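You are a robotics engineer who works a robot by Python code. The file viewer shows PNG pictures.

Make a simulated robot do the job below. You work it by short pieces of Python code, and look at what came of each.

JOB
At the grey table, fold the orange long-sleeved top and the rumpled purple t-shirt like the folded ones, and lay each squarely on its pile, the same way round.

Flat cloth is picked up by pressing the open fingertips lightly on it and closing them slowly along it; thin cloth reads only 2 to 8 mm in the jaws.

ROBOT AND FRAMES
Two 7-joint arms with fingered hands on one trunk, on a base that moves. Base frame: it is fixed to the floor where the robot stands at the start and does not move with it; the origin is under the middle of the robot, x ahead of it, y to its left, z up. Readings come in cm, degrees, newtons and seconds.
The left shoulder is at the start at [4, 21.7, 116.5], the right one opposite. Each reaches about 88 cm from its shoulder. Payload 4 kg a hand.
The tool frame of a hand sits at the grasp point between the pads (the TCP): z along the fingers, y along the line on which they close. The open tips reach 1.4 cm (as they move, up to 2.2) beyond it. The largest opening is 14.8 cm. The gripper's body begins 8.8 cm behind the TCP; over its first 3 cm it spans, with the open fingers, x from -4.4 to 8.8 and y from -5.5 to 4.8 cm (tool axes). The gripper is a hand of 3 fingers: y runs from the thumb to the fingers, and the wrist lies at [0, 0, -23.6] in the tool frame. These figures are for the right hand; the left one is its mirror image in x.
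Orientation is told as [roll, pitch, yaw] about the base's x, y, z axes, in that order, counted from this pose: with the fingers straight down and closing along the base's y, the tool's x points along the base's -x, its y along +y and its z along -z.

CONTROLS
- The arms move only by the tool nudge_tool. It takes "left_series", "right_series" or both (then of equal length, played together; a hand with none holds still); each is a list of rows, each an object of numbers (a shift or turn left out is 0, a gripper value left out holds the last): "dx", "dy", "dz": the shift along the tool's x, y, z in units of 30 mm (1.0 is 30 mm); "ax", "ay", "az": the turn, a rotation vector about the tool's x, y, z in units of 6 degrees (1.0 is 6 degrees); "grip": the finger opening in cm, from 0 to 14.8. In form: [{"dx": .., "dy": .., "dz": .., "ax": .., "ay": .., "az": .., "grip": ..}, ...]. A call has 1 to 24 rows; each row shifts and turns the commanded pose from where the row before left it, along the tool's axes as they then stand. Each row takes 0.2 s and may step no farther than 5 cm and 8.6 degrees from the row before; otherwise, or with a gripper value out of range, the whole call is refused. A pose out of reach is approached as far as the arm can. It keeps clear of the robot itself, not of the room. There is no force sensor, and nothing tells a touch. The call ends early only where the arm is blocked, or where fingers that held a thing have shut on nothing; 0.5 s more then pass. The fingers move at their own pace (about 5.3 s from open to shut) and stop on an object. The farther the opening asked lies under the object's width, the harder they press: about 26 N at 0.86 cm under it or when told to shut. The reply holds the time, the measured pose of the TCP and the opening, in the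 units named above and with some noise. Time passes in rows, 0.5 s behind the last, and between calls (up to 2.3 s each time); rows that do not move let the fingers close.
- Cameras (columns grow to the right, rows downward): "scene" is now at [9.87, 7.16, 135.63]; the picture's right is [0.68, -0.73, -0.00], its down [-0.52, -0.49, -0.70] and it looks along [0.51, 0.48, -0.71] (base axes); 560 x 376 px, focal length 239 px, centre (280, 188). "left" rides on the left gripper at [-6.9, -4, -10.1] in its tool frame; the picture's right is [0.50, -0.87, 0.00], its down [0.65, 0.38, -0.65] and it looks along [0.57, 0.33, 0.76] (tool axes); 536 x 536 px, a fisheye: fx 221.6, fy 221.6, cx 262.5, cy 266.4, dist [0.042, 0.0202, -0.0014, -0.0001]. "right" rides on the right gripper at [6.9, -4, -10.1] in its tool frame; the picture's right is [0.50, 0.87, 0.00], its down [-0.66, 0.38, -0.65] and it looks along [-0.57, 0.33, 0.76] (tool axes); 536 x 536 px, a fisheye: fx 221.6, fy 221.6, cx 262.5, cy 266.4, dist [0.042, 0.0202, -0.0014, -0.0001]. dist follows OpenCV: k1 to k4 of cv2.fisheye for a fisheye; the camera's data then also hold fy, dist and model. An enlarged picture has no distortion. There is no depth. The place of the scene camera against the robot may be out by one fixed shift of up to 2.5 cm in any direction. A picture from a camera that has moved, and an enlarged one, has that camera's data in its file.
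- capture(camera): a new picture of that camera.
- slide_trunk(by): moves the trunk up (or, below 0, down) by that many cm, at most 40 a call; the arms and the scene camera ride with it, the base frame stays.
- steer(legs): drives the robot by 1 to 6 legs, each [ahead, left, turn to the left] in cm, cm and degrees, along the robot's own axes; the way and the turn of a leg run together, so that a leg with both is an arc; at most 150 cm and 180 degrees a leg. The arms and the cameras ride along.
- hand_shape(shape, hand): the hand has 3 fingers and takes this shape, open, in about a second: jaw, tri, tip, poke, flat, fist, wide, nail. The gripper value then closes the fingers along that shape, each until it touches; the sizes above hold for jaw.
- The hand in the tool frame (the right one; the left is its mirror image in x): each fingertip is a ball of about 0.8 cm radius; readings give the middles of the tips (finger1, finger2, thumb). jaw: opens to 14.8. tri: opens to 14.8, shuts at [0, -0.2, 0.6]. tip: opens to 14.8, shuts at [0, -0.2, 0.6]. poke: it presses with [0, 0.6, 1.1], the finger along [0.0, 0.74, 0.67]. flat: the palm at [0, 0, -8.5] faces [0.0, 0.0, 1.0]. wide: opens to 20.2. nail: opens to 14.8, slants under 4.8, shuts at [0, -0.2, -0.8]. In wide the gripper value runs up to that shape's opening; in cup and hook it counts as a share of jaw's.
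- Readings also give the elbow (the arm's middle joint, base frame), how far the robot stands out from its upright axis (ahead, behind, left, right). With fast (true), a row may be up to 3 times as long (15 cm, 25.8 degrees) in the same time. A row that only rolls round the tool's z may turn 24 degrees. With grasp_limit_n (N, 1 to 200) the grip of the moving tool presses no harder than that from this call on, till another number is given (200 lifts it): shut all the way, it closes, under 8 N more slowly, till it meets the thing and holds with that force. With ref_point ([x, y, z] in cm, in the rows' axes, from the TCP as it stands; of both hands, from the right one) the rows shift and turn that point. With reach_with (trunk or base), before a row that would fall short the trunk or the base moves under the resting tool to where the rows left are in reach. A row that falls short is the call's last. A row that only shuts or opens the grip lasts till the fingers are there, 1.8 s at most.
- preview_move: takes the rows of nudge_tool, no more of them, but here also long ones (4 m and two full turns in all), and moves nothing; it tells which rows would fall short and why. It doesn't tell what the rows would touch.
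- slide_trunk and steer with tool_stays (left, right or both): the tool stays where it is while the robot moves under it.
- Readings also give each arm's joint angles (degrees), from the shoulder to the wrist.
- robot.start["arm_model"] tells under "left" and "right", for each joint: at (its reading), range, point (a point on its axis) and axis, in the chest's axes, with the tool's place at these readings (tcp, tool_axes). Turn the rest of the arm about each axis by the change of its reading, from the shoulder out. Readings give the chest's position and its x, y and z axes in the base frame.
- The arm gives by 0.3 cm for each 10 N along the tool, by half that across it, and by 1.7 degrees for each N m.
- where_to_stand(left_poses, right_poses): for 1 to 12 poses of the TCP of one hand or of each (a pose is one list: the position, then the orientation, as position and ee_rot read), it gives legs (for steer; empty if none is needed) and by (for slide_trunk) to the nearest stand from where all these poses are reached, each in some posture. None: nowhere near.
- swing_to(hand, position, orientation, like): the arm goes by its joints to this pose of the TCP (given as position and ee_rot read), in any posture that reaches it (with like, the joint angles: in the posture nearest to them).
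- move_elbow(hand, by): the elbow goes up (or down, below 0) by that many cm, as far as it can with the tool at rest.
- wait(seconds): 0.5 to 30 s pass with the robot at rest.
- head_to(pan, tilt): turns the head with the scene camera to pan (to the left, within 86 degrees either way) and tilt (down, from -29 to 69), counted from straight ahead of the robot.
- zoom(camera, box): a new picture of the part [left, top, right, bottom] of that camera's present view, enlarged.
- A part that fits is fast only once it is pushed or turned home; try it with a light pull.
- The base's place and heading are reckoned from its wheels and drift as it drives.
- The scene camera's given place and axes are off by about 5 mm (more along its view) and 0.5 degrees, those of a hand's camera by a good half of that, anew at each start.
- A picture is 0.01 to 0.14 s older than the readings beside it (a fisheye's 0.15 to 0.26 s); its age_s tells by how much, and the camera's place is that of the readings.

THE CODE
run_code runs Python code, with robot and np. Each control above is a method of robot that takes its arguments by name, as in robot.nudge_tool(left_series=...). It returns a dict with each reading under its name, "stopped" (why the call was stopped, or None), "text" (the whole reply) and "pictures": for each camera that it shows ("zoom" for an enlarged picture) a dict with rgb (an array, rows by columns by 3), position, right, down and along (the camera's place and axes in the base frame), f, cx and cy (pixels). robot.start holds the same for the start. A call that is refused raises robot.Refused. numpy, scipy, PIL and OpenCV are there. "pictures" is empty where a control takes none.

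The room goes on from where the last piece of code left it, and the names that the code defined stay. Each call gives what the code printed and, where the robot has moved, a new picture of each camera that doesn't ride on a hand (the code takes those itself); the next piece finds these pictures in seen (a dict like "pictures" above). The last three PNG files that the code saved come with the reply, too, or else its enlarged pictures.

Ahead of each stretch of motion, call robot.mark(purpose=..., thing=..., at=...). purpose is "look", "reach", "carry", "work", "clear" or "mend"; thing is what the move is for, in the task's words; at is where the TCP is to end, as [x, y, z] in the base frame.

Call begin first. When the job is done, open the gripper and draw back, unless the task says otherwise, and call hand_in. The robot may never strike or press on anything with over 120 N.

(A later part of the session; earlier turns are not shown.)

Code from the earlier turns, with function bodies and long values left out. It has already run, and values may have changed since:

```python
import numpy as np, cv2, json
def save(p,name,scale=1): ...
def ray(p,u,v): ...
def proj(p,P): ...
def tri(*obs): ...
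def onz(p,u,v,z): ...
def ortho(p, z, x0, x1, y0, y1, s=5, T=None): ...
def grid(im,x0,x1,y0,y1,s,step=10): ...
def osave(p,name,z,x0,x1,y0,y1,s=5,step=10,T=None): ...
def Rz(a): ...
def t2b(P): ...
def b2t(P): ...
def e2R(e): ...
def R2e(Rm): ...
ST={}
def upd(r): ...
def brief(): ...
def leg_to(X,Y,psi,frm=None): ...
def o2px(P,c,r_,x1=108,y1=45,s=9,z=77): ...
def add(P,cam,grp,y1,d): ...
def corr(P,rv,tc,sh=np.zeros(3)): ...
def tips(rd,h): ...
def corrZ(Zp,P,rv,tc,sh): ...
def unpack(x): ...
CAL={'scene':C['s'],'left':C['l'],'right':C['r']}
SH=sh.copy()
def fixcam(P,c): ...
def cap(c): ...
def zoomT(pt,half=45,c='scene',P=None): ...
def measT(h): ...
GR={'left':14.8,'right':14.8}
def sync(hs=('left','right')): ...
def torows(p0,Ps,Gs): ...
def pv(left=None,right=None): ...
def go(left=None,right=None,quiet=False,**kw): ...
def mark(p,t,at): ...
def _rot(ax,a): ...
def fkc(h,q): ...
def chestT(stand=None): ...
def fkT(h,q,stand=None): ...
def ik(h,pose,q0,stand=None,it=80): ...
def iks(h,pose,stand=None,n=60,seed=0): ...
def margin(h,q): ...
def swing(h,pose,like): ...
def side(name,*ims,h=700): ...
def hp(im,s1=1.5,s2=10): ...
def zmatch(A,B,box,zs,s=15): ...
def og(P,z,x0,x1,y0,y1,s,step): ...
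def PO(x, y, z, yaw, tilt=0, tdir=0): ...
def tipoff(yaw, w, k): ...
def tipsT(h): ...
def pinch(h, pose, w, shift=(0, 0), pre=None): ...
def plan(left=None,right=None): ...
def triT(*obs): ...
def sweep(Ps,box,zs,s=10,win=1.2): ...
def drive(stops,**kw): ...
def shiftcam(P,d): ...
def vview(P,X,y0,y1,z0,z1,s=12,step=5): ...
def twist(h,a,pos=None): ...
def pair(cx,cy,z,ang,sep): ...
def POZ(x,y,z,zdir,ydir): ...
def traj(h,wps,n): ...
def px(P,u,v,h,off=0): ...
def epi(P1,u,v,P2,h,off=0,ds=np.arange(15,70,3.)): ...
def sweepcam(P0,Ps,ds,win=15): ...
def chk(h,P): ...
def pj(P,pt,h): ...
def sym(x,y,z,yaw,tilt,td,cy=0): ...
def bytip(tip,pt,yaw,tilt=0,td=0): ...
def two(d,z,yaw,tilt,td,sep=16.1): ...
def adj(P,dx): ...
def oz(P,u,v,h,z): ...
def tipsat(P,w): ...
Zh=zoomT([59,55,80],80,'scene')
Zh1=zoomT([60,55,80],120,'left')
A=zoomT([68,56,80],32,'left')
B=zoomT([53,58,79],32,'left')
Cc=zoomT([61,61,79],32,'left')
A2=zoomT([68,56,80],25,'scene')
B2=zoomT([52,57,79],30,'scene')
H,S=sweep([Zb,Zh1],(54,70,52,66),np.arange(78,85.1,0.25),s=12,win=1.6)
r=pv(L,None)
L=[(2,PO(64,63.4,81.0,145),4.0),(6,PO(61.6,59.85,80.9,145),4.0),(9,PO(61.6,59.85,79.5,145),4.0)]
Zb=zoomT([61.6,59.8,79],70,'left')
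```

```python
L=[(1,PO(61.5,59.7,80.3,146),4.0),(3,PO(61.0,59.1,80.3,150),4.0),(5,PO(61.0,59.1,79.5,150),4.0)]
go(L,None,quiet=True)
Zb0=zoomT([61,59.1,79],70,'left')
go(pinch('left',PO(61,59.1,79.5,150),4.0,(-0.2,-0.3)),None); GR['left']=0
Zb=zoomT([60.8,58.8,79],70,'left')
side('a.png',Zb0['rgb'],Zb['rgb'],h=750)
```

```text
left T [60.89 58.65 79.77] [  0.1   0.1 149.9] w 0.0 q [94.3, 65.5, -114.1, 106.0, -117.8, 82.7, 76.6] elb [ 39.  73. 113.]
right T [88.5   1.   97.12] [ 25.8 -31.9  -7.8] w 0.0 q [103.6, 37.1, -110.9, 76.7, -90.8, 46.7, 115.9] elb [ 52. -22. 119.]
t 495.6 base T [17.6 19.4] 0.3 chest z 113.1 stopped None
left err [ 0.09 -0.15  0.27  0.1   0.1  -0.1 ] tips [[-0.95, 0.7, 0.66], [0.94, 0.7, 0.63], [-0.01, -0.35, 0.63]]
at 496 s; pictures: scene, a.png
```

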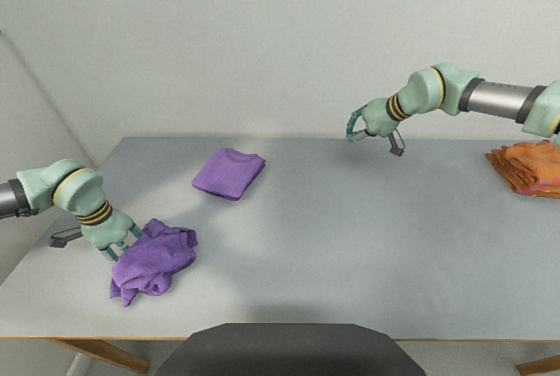

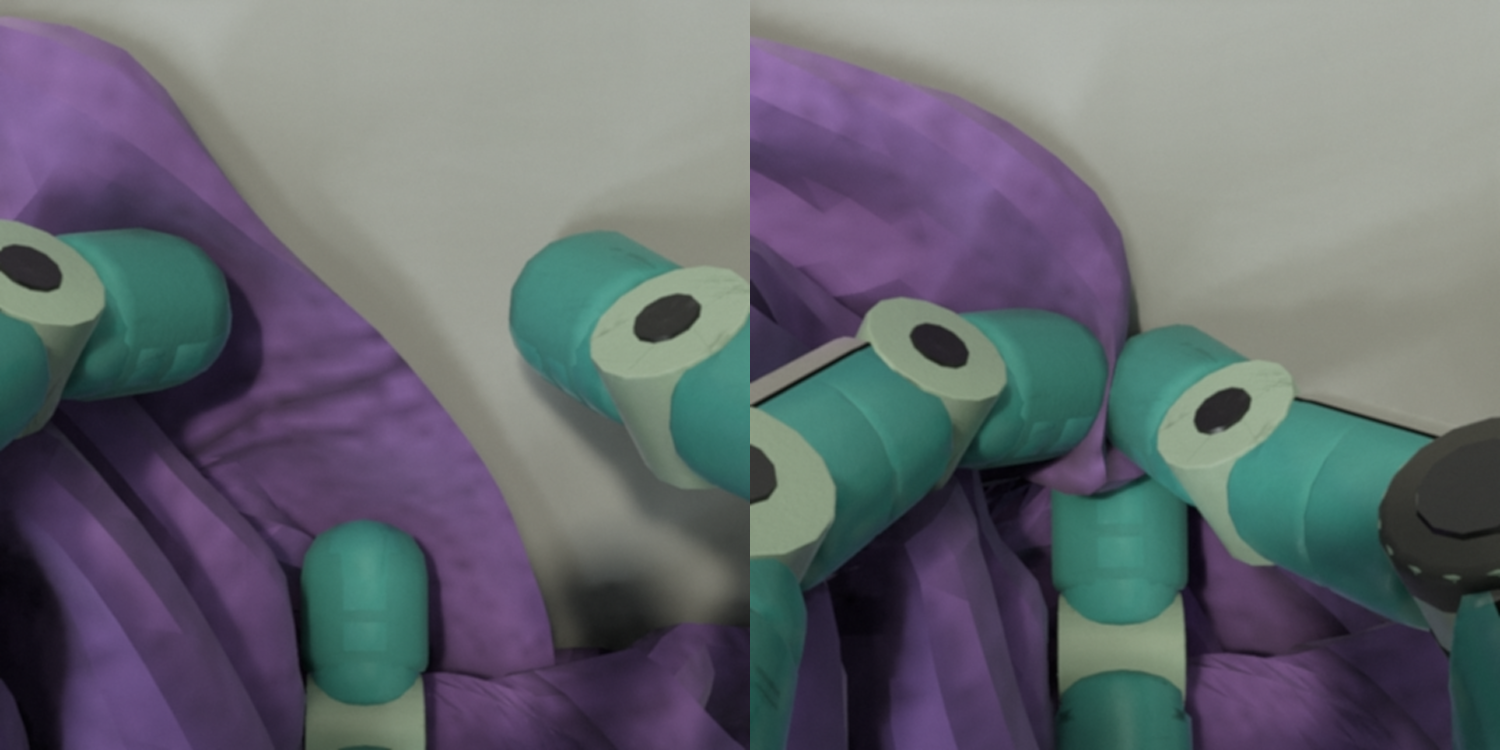

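```python
mark('work','purple t-shirt, lift it to hang',[62,32,132])
L=[(6,PO(61.5,59.5,87,148,5,-70)),(14,PO(62,57,103,140,20,-70)),(22,PO(62,50,120,125,35,-75)),(32,PO(62,32,132,110,45,-80))]
Rr=[(14,PO(76,2,101,40,50,55),5.4),(32,PO(60,8,106,95,75,70),5.4)]
r=pv(L,Rr)
if 'every row' in r['text']:
    go(L,Rr)
    robot.wait(seconds=0.5)
    Ps=cap('scene'); Pl=cap('left'); Pr=cap('right')
    Z=zoomT([62,31,108],130,'scene'); Zr=zoomT([62,31,108],120,'right')
    side('a.png',Pl['rgb'],Zr['rgb'],h=800)
    side('b.png',Z['rgb'],h=800)
```

```text
left max step 2.9 max turn 2.9
right max step 1.3 max turn 4.1
every row is in reach
left fingertips at the last pose, as now bent (base frame): [[42.4, 54.2, 131.0], [43.4, 53.4, 132.3], [43.8, 54.5, 131.4]]
right fingertips at the last pose, as now bent (base frame): [[51.2, 32.5, 105.0], [50.6, 32.8, 106.2], [51.8, 32.8, 106.1]]
left T [ 61.96  31.82 131.96] [ 10.   44.  114.1] w 0.0 q [129.9, 43.1, -83.5, 84.0, -71.6, 100.6, 45.9] elb [ 43.  64. 132.]
right T [ 59.99   8.   105.92] [-57.2 -61.  130.4] w 5.5 q [85.4, 72.4, -86.5, 132.7, -66.6, 20.8, 28.1] elb [ 35. -36. 112.]
t 504.9 base T [17.6 19.4] 0.3 chest z 113.14 stopped None
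left err [-0.04 -0.18 -0.04  0.15 -0.14  0.1 ] tips [[-0.73, 0.7, 0.61], [0.91, 0.73, 0.64], [-0.01, -0.35, 0.63]]
right err [-0.01  0.   -0.08  0.42  0.1  -0.57] tips [[3.06, 1.63, 0.52], [-3.04, 1.69, 0.59], [-0.06, -3.51, 0.52]]
at 506 s; pictures: scene, a.png, b.png
```

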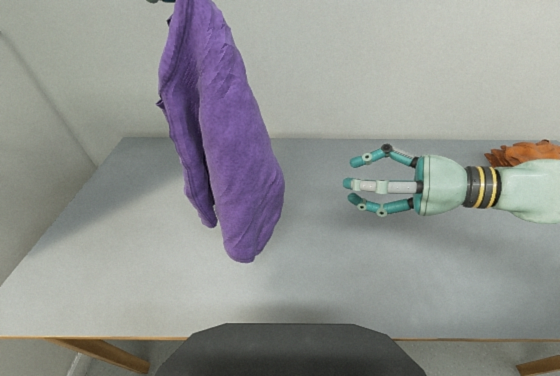

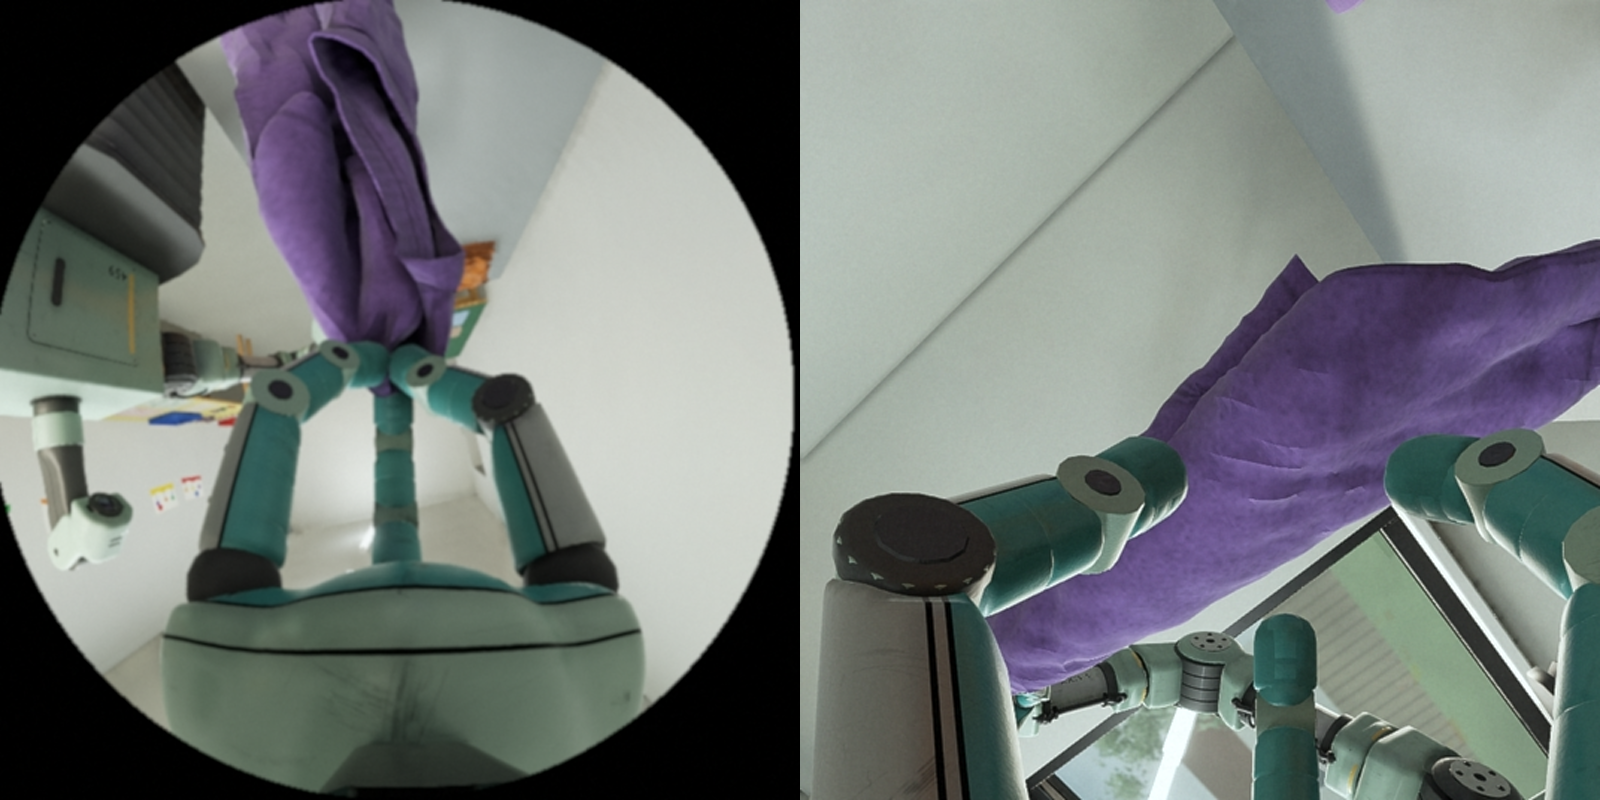

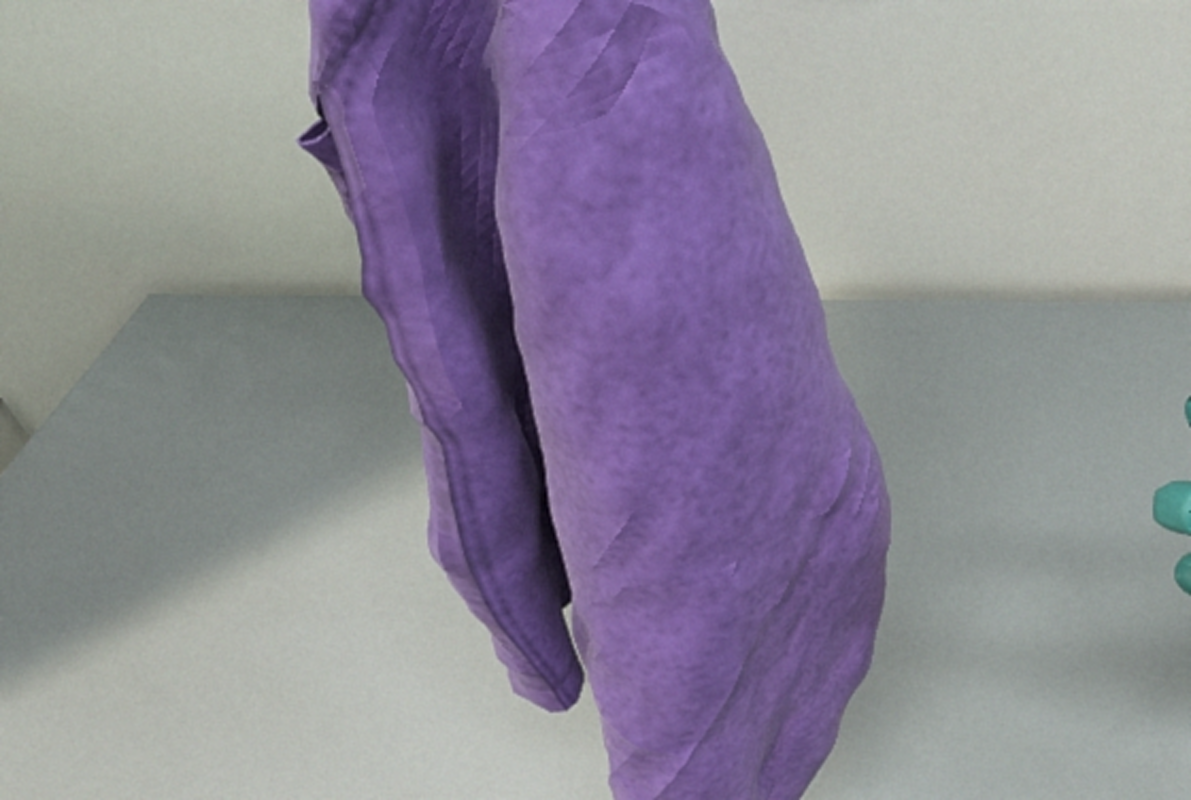

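```python
Zl=zoomT([65,35,118],75,'left'); Z2=zoomT([64,34,120],70,'scene')
side('a.png',Zl['rgb'],h=850)
side('b.png',Z2['rgb'],h=800)
print(ST['trunk travel left (down, up)'], ST["left joints allow a turn about the tool's z of"])
print(b2t(Zl['position']))
```

```text
[-30.3, 20.3] [220.0, -130.0]
[ 62.32532566  44.53927552 134.00702697]
at 506 s; pictures: a.png, b.png
```

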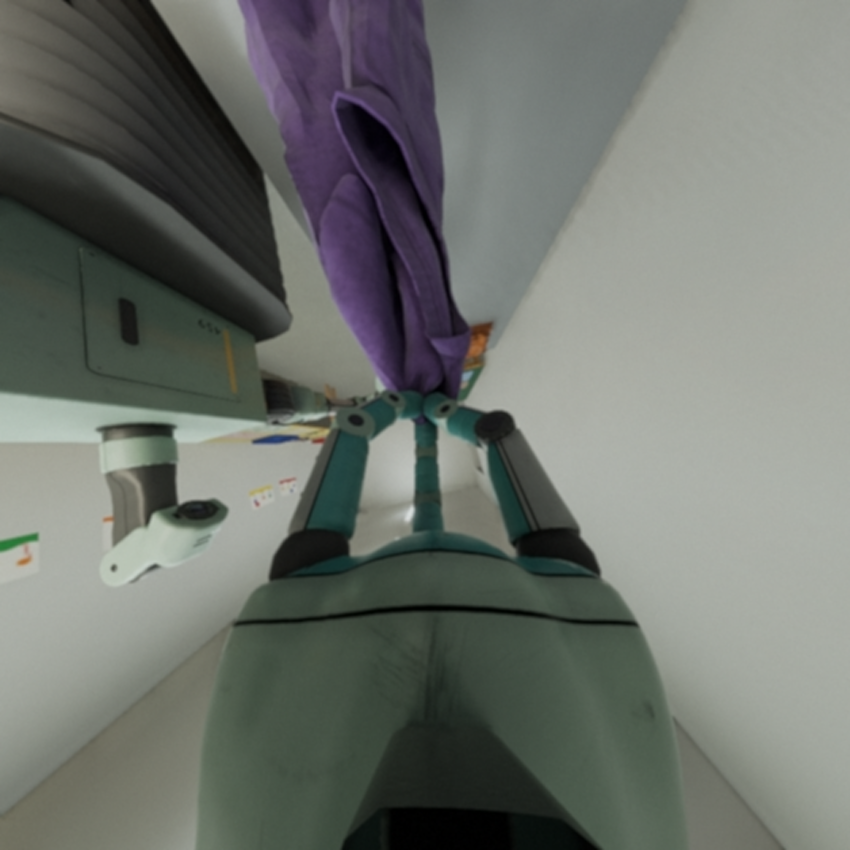

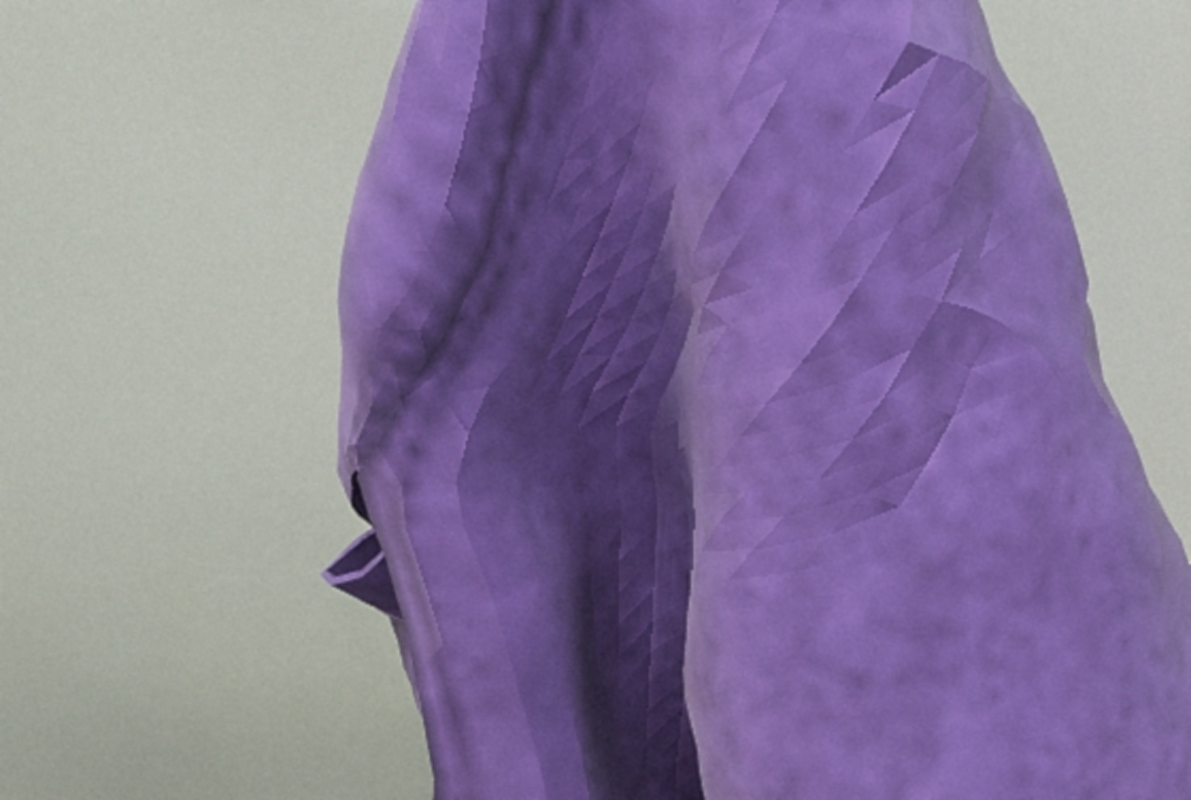

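```python
def zoomB(c,box):
    P0=robot.capture(camera=c)['pictures'][c]
    Zp=robot.zoom(camera=c,box=[int(b) for b in box])['pictures']['zoom']
    return corrZ(Zp,P0,*CAL[c],Rz(np.radians(ST['robot x, y, heading'][2]))@SH if c=='scene' else np.zeros(3))
Zl=zoomB('left',[130,10,350,230])
Pr=cap('right')
side('a.png',Zl['rgb'],Pr['rgb'],h=850)
Z2=zoomB('scene',[130,0,290,108]); Z3=zoomB('scene',[150,160,310,268])
side('b.png',Z2['rgb'],Z3['rgb'],h=600)
```

```text
at 506 s; pictures: a.png, b.png
```

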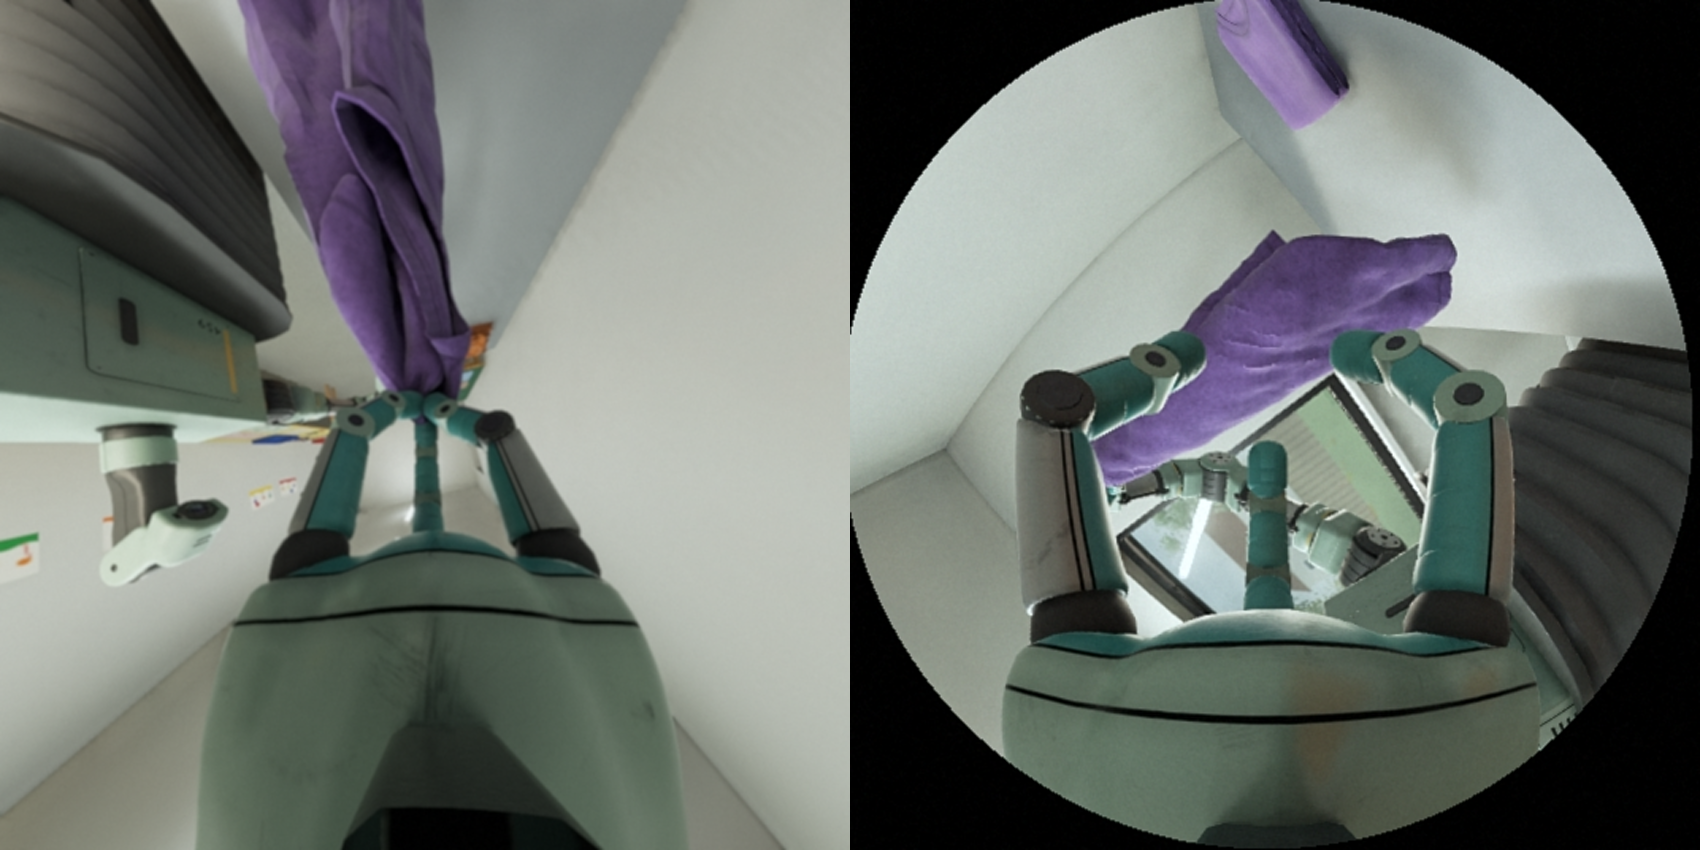

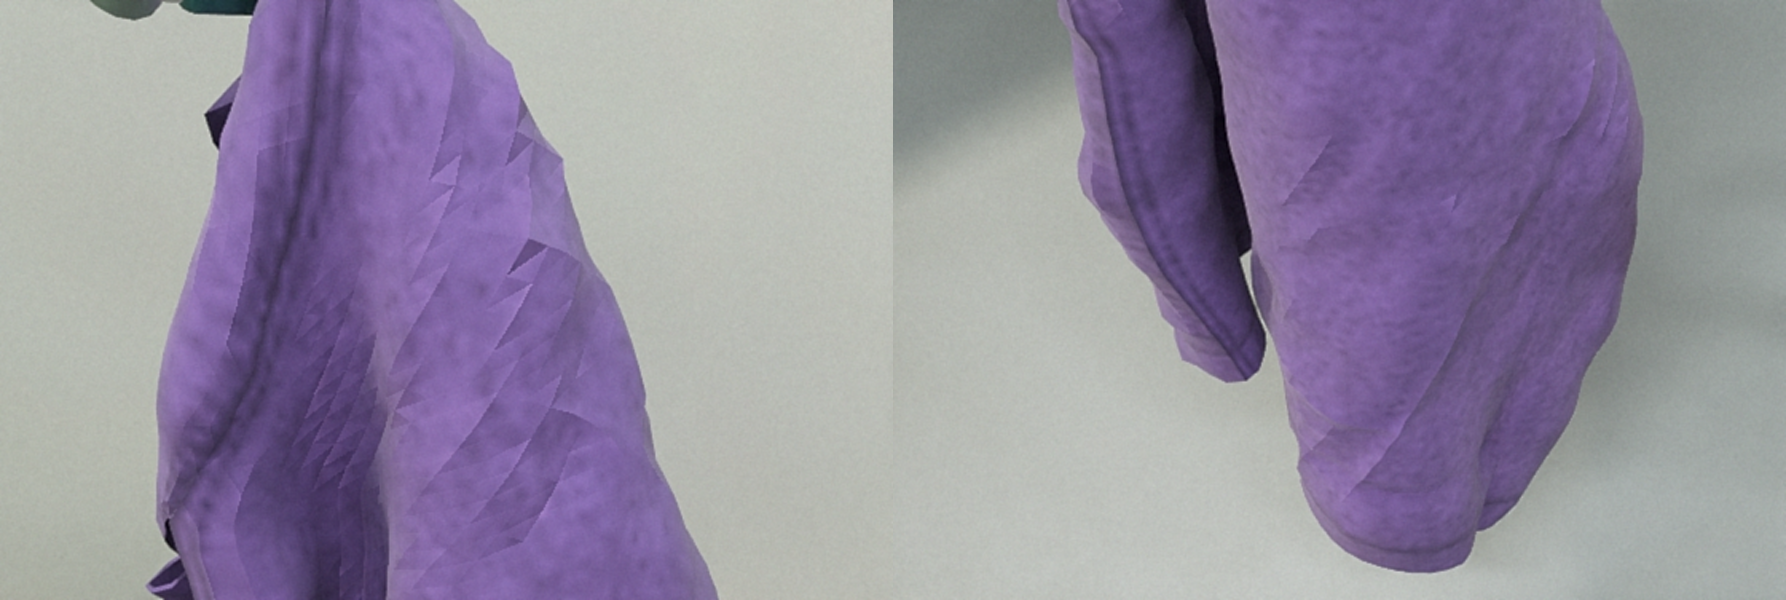

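```python
Zl=zoomB('left',[200,60,330,190]); Zl2=zoomB('left',[200,20,290,110])
side('a.png',Zl['rgb'],Zl2['rgb'],h=850)
print(b2t(Zl['position']))
print('upper corner',triT(px(Pl,405,262,800),px(Z2,207,115,600)))
print('lower corner',triT(px(Pl,312,35,800),px(Z2,147,585,600)))
```

```text
[ 62.32532566  44.53927552 134.00702697]
upper corner (array([ 63.3,  34.1, 128. ]), [0.32, 0.32])
lower corner (array([ 62. ,  38.1, 118.2]), [0.53, 0.53])
at 506 s; pictures: a.png
```

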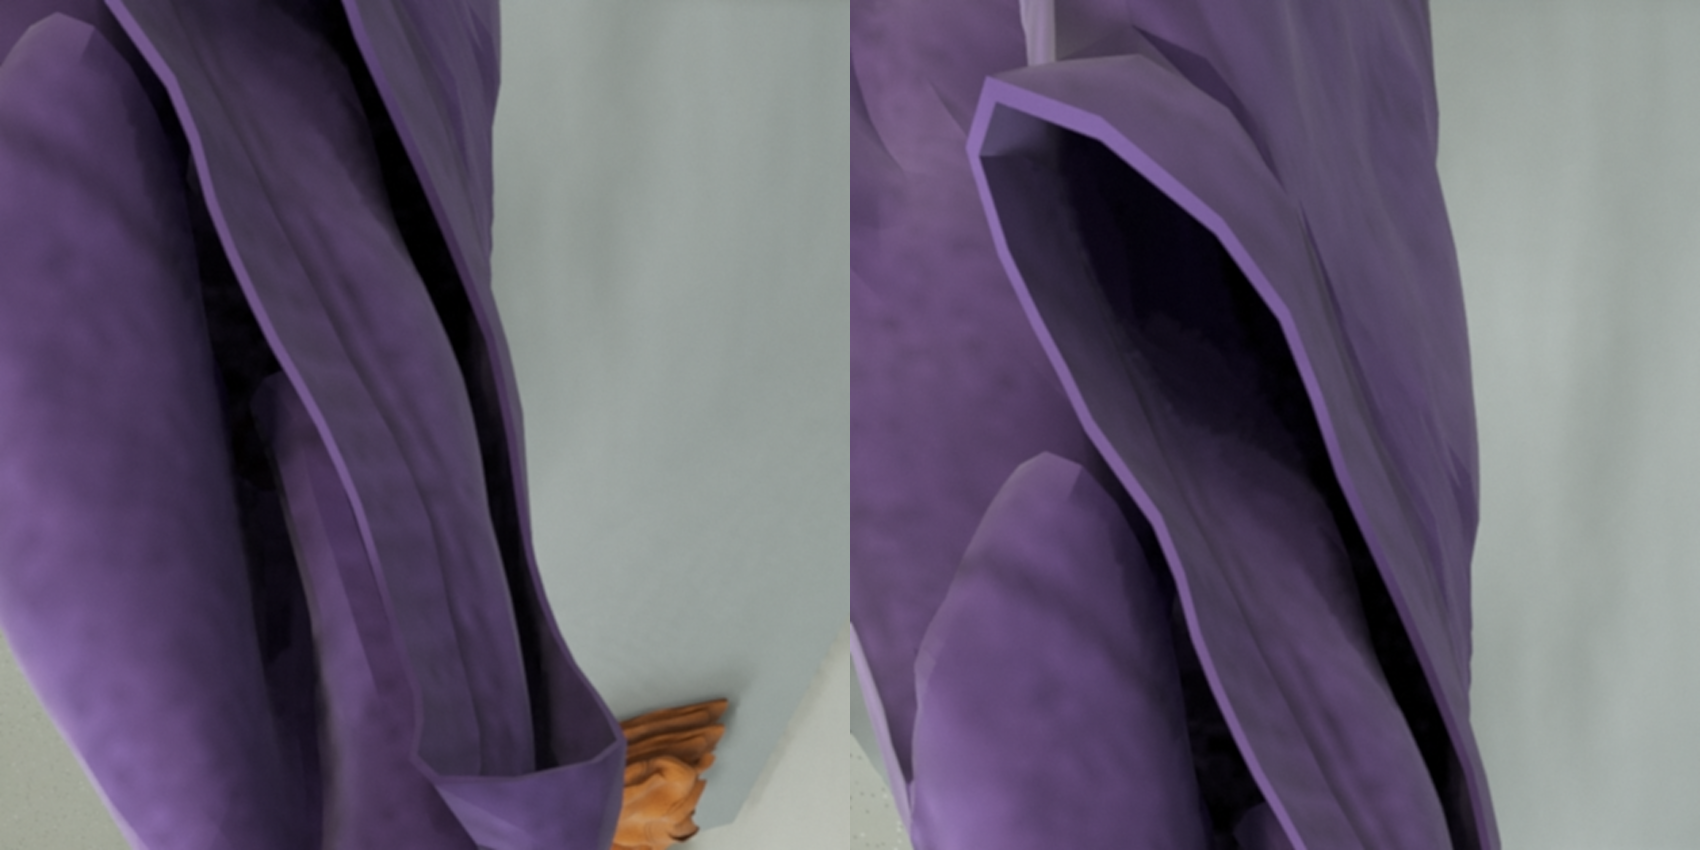

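```python
mark('work','purple t-shirt, turn the free shoulder to the right hand',[62,28,129])
for tilt,td in [(28,-55),(33,-50),(40,-45)]:
    L=[(11,PO(62,30,130,30,36,-65)),(23,PO(61,28,128.5,-55,tilt,td))]
    Rr=[(23,PO(62,10,105,110,80,105),5.4)]
    r=pv(L,Rr)
    if 'every row' in r['text']: break
if 'every row' in r['text']:
    go(L,Rr)
    robot.wait(seconds=1.0)
    Ps=cap('scene'); Pl=cap('left'); Pr=cap('right')
    Z=zoomT([61,26,108],130,'scene'); Zr=zoomT([61,25,108],110,'right')
    side('a.png',Pl['rgb'],Zr['rgb'],h=800)
    side('b.png',Z['rgb'],h=800)
```

```text
left max step 0.3 max turn 8.2
right max step 0.1 max turn 1.8
every row is in reach
left fingertips at the last pose, as now bent (base frame): [[45.2, 50.7, 128.3], [43.9, 51.5, 127.5], [44.1, 50.0, 127.9]]
right fingertips at the last pose, as now bent (base frame): [[51.2, 34.0, 101.8], [50.1, 34.4, 107.7], [54.7, 37.5, 105.2]]
left T [ 60.97  27.78 128.49] [ -0.  -28.1 -55. ] w 0.0 q [133.8, 33.7, -83.4, 92.9, -90.3, 107.4, -109.9] elb [ 44.  59. 136.]
right T [ 62.01  10.06 104.94] [-26.  -78.8 131.2] w 5.5 q [75.5, 52.8, -75.5, 97.7, -42.3, 73.4, -15.7] elb [ 45. -29. 108.]
t 513.2 base T [17.6 19.4] 0.3 chest z 113.16 stopped None
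left err [-0.03 -0.22 -0.01 -0.   -0.1   0.  ] tips [[-0.7, 0.77, 0.59], [1.0, 0.71, 0.71], [-0.01, -0.35, 0.63]]
right err [ 0.01  0.06 -0.06  0.3   0.03 -0.54] tips [[3.06, 1.63, 0.52], [-3.04, 1.69, 0.59], [-0.06, -3.51, 0.52]]
at 515 s; pictures: scene, a.png, b.png
```

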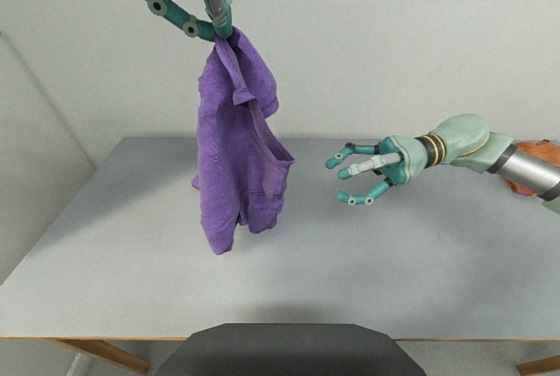

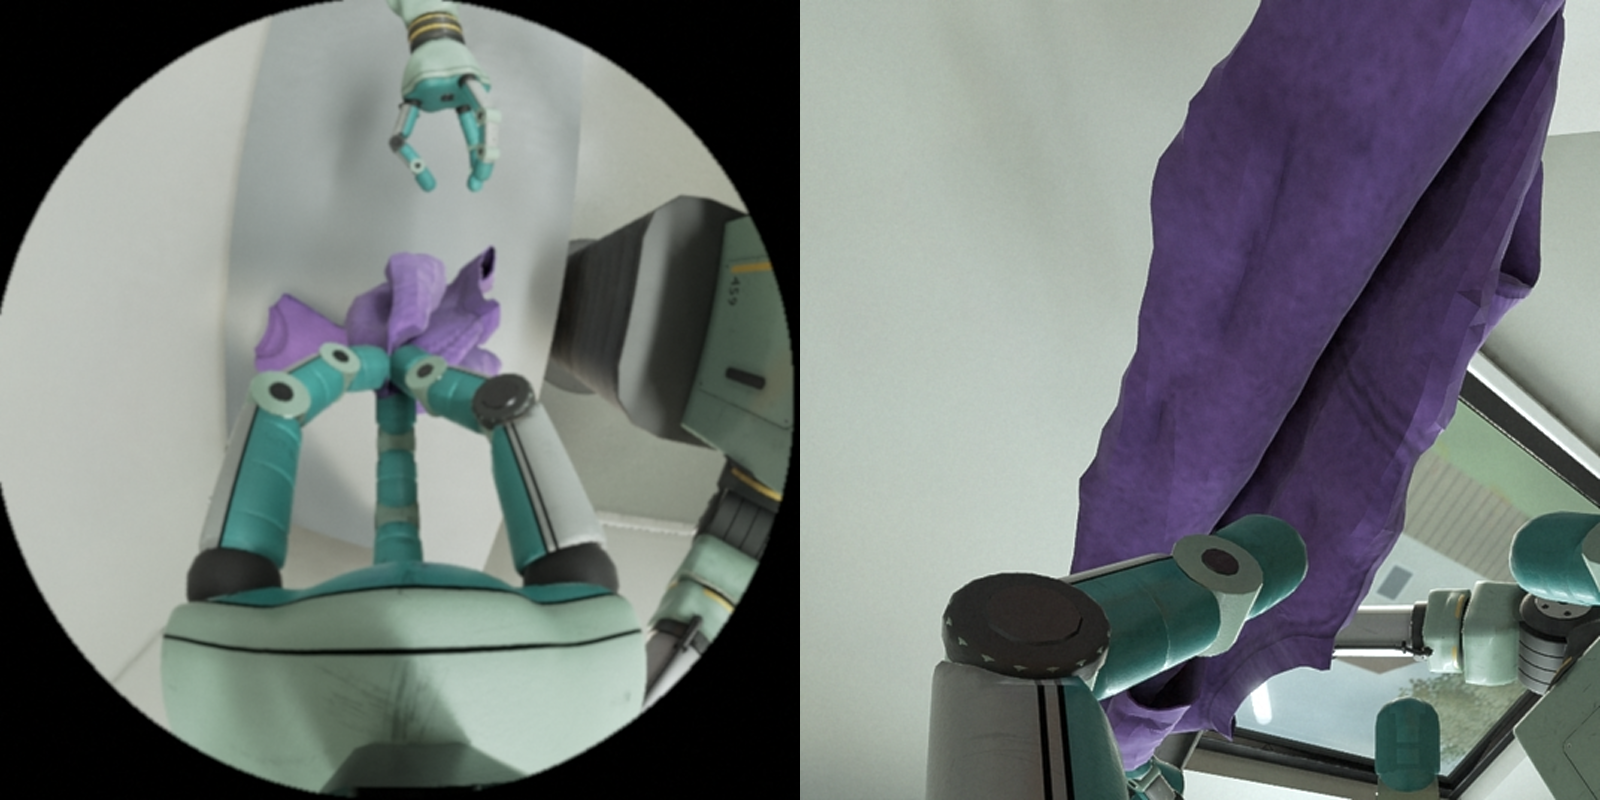

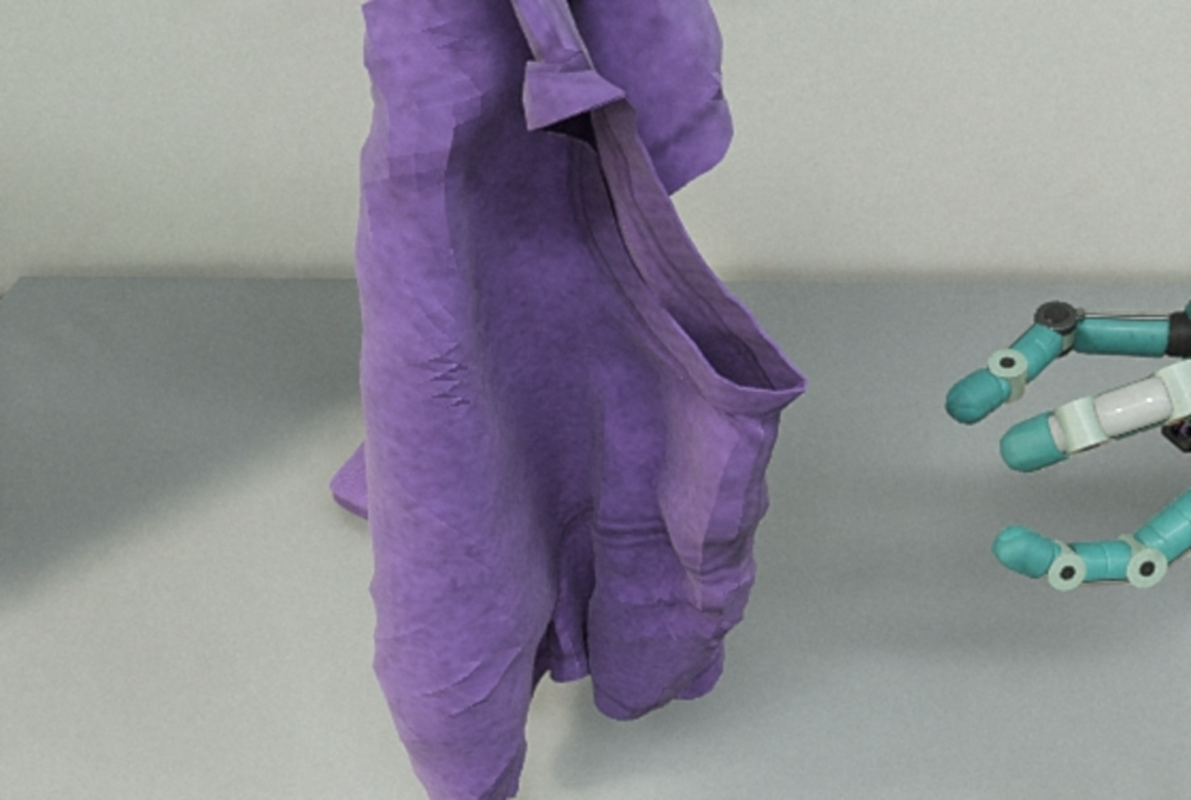

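```python
print('collar low corner',triT(px(Z,804,385,800),px(Zr,530,668,800)), triT(px(Z,804,385,800),px(Pl,492,248,800)))
print('collar up corner',triT(px(Z,622,97,800),px(Zr,432,738,800)))
print('seam edge',triT(px(Z,745,570,800),px(Zr,625,445,800)),triT(px(Z,710,580,800),px(Zr,640,432,800)))
Za=zoomT([56,22,104],40,'scene'); Zb=zoomT([56,22,104],45,'right'); Zc=zoomT([57,23,106],45,'left')
side('a.png',Za['rgb'],Zb['rgb'],h=700)
side('b.png',Zc['rgb'],h=700)
print(b2t(Zb['position']),b2t(Zc['position']))
```

```text
collar low corner (array([ 57.2,  18.8, 112. ]), [0.04, 0.04]) (array([ 57.8,  18.9, 111.5]), [0.09, 0.09])
collar up corner (array([ 56.8,  23.8, 121.7]), [0.13, 0.13])
seam edge (array([ 58.2,  20.6, 102.2]), [0.19, 0.19]) (array([ 57.6,  21.9, 101.8]), [0.14, 0.14])
[ 68.98684528   0.21569623 100.2439488 ] [ 58.70924363  24.47008524 140.85494567]
at 515 s; pictures: a.png, b.png
```

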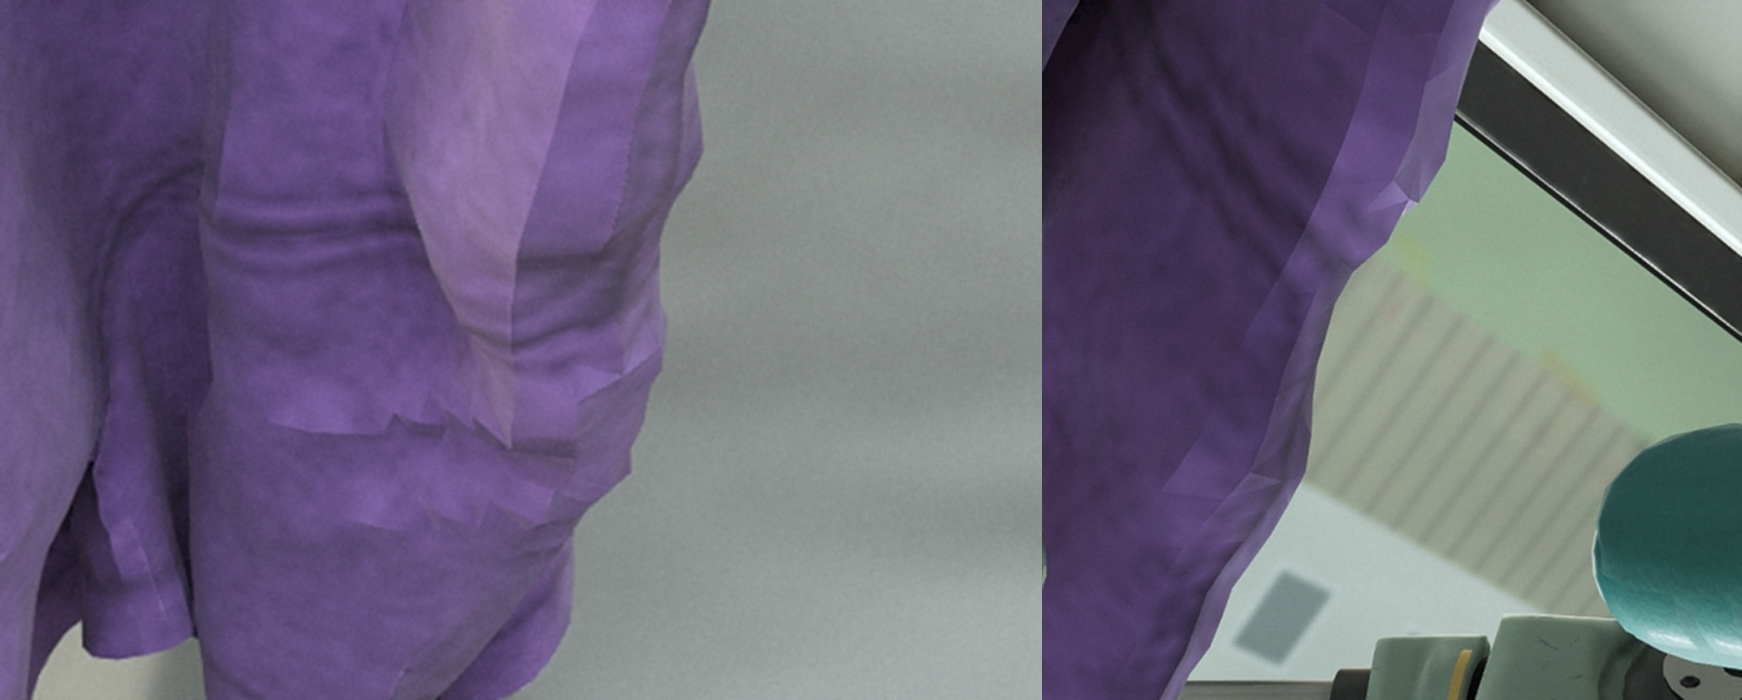

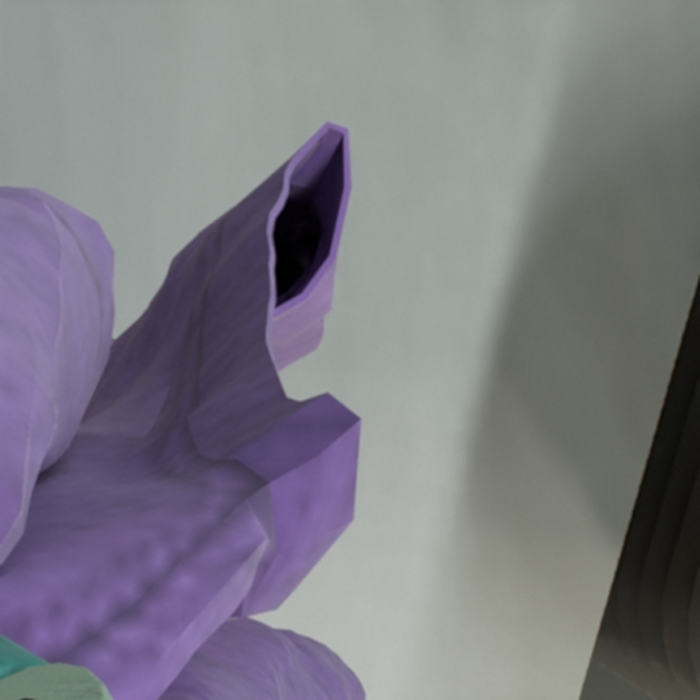

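```python
mark('reach','purple t-shirt, free shoulder point',[59.5,23.5,103.3])
Rr=[(9,PO(54.3,15.3,103.3,58,84,58),6.0)]
r=pv(None,Rr)
if 'every row' in r['text']:
    go(None,Rr)
    Zb=zoomT([58,21.5,103],90,'right'); Zc=zoomT([58,21,104],70,'left'); Za=zoomT([57,20,104],60,'scene')
    side('a.png',Zb['rgb'],og(Zc,103,48,70,10,32,32,2),h=750)
    side('b.png',Za['rgb'],h=700)
    print(tipsT('right'))
```

```text
right max step 1.6 max turn 8.1
right hand would fall short: row 7, 8, 9 (row 7: joint 4 at its end (1 is at the shoulder); short by 0.8 cm and 4.0 degrees; the last pose is in reach with the trunk moved by 10.0 cm; with reach_with the robot looks for a place from which the rows are in reach)
right fingertips at the last pose, as now bent (base frame): [[41.4, 37.0, 100.2], [41.5, 37.6, 106.2], [46.6, 36.5, 103.2]]
at 515 s; pictures: scene
```

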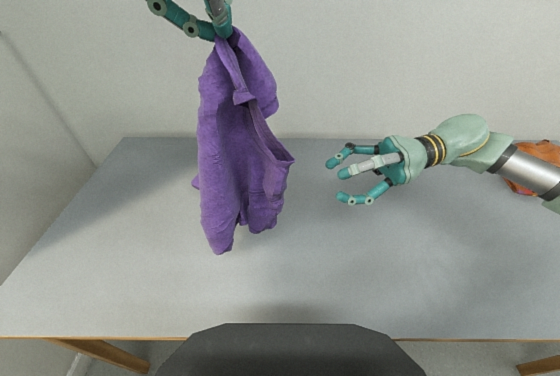

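```python
Rr=[(6,PO(55.9,15.0,103.3,72,84,72),6.0)]
r=pv(None,Rr)
if 'every row' in r['text']:
    go(None,Rr)
    Zb=zoomT([58,21.5,103],90,'right'); Zc=zoomT([58,21,104],70,'left'); Za=zoomT([57,20,104],60,'scene')
    side('a.png',Zb['rgb'],og(Zc,103,48,70,10,32,32,2),h=750)
    side('b.png',Za['rgb'],h=700)
    print(tipsT('right'))
```

```text
right max step 1.9 max turn 8.3
every row is in reach
right fingertips at the last pose, as now bent (base frame): [[42.9, 37.0, 100.2], [42.9, 37.6, 106.2], [48.1, 37.8, 103.2]]
left T [ 61.01  27.75 128.47] [ -0.1 -28.  -54.9] w 0.0 q [133.7, 33.7, -83.5, 92.7, -90.3, 107.4, -110.0] elb [ 44.  59. 136.]
right T [ 55.94  15.03 103.28] [  1.5 -84.3  70.7] w 6.02 q [85.0, 63.6, -102.8, 141.0, -38.2, -8.9, 28.5] elb [ 40. -34. 111.]
t 516.4 base T [17.6 19.4] 0.3 chest z 113.16 stopped None
right err [ 0.04  0.03 -0.02  1.5  -0.3  -1.3 ] tips [[3.3, 1.87, 0.56], [-3.27, 1.89, 0.65], [0.06, -3.69, 0.54]]
[[ 54.2  15.8  99.9]
 [ 54.4  16.5 106.5]
 [ 59.6  14.4 103.2]]
at 516 s; pictures: scene, a.png, b.png
```

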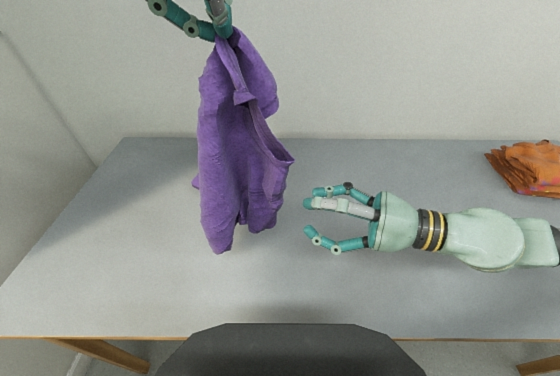

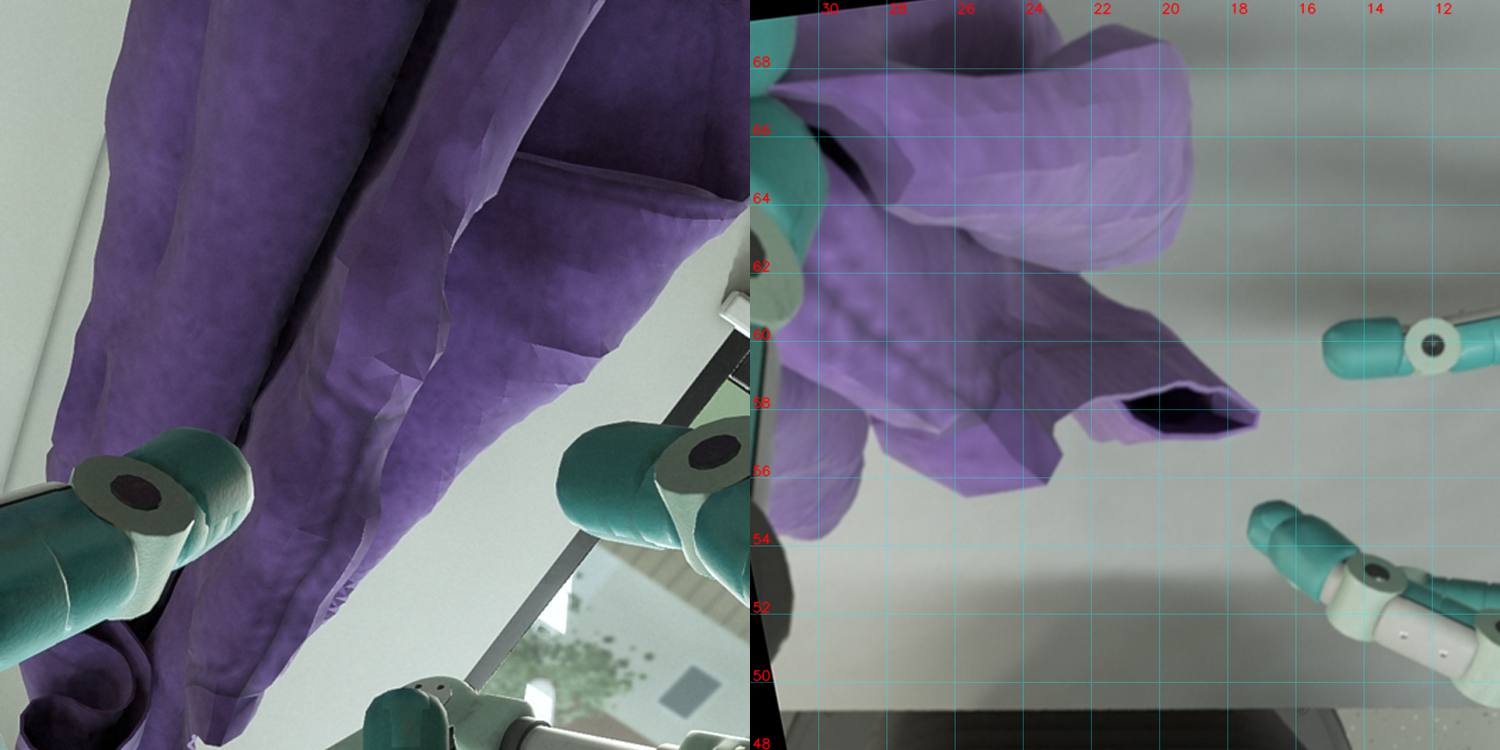

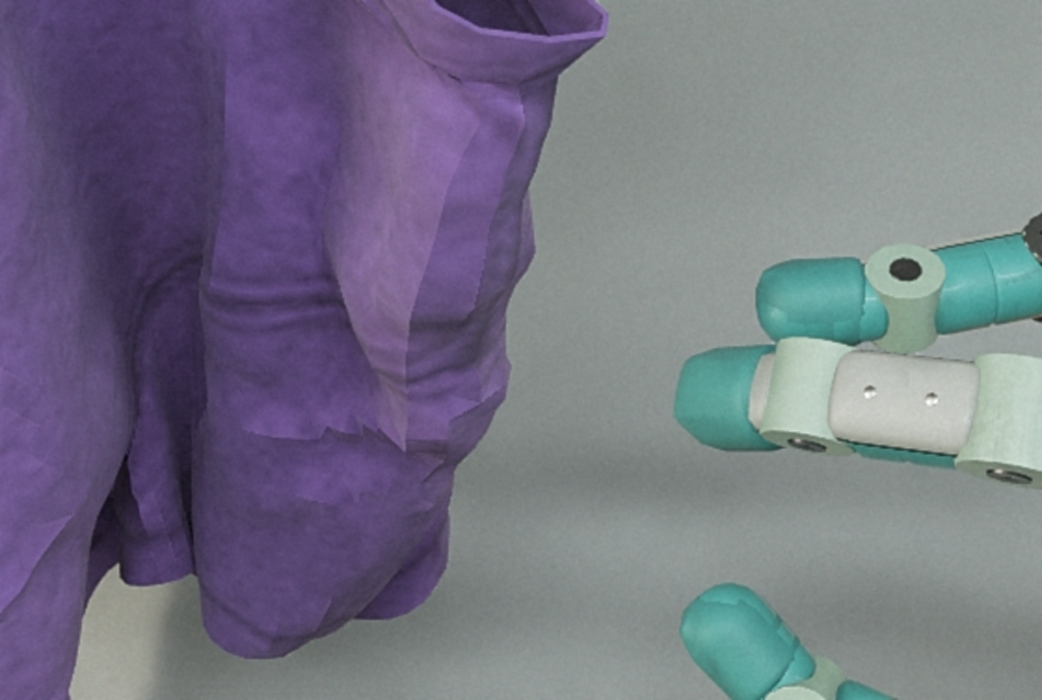

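```python
for name,(u,v) in {'edge':(340,420),'groove':(262,385)}.items():
    o,d=ray(Zb,u*536/750,v*536/750)
    print(name,[(b2t(o+d*t).round(1).tolist(),pj(Za,b2t(o+d*t),700)) for t in [16,17,18,19,20]])
Rr=[(7,PO(58.0,23.0,103.3,68,84,68),6.0)]
r=pv(None,Rr)
if 'every row' in r['text']:
    go(None,Rr)
    Zb=zoomT([58.5,23,103],80,'right'); Zc=zoomT([58,22,104],70,'left'); Za=zoomT([57,22,104],60,'scene')
    side('a.png',Zb['rgb'],og(Zc,103,48,70,10,32,32,2),h=750)
    side('b.png',Za['rgb'],h=700)
    print(tipsT('right'))
```

```text
edge [([58.5, 18.5, 102.4], (592, 352)), ([58.6, 19.4, 102.7], (547, 336)), ([58.8, 20.4, 103.0], (501, 320)), ([58.9, 21.3, 103.3], (455, 303)), ([59.1, 22.3, 103.6], (409, 287))]
groove [([60.1, 18.1, 102.5], (609, 291)), ([60.3, 19.0, 102.9], (566, 272)), ([60.6, 19.9, 103.2], (523, 252)), ([60.9, 20.8, 103.5], (479, 232)), ([61.1, 21.8, 103.8], (436, 212))]
right max step 1.8 max turn 0.9
every row is in reach
right fingertips at the last pose, as now bent (base frame): [[41.3, 45.2, 99.9], [41.3, 45.9, 106.4], [46.9, 45.7, 103.2]]
left T [ 60.98  27.82 128.49] [ -0.1 -28.1 -54.9] w 0.0 q [133.7, 33.7, -83.5, 92.8, -90.3, 107.4, -109.9] elb [ 44.  59. 136.]
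right T [ 58.02  23.07 103.29] [ -0.2 -84.1  68. ] w 6.02 q [92.5, 44.3, -111.7, 140.7, -17.6, -35.8, 26.5] elb [ 50. -26. 113.]
t 518.4 base T [17.6 19.4] 0.3 chest z 113.16 stopped None
right err [ 0.02  0.07 -0.01 -0.2  -0.1  -0.  ] tips [[3.3, 1.87, 0.56], [-3.27, 1.89, 0.65], [0.0, -3.8, 0.56]]
[[ 56.4  24.   99.9]
 [ 56.6  24.7 106.5]
 [ 61.7  22.1 103.2]]
at 518 s; pictures: scene, a.png, b.png
```

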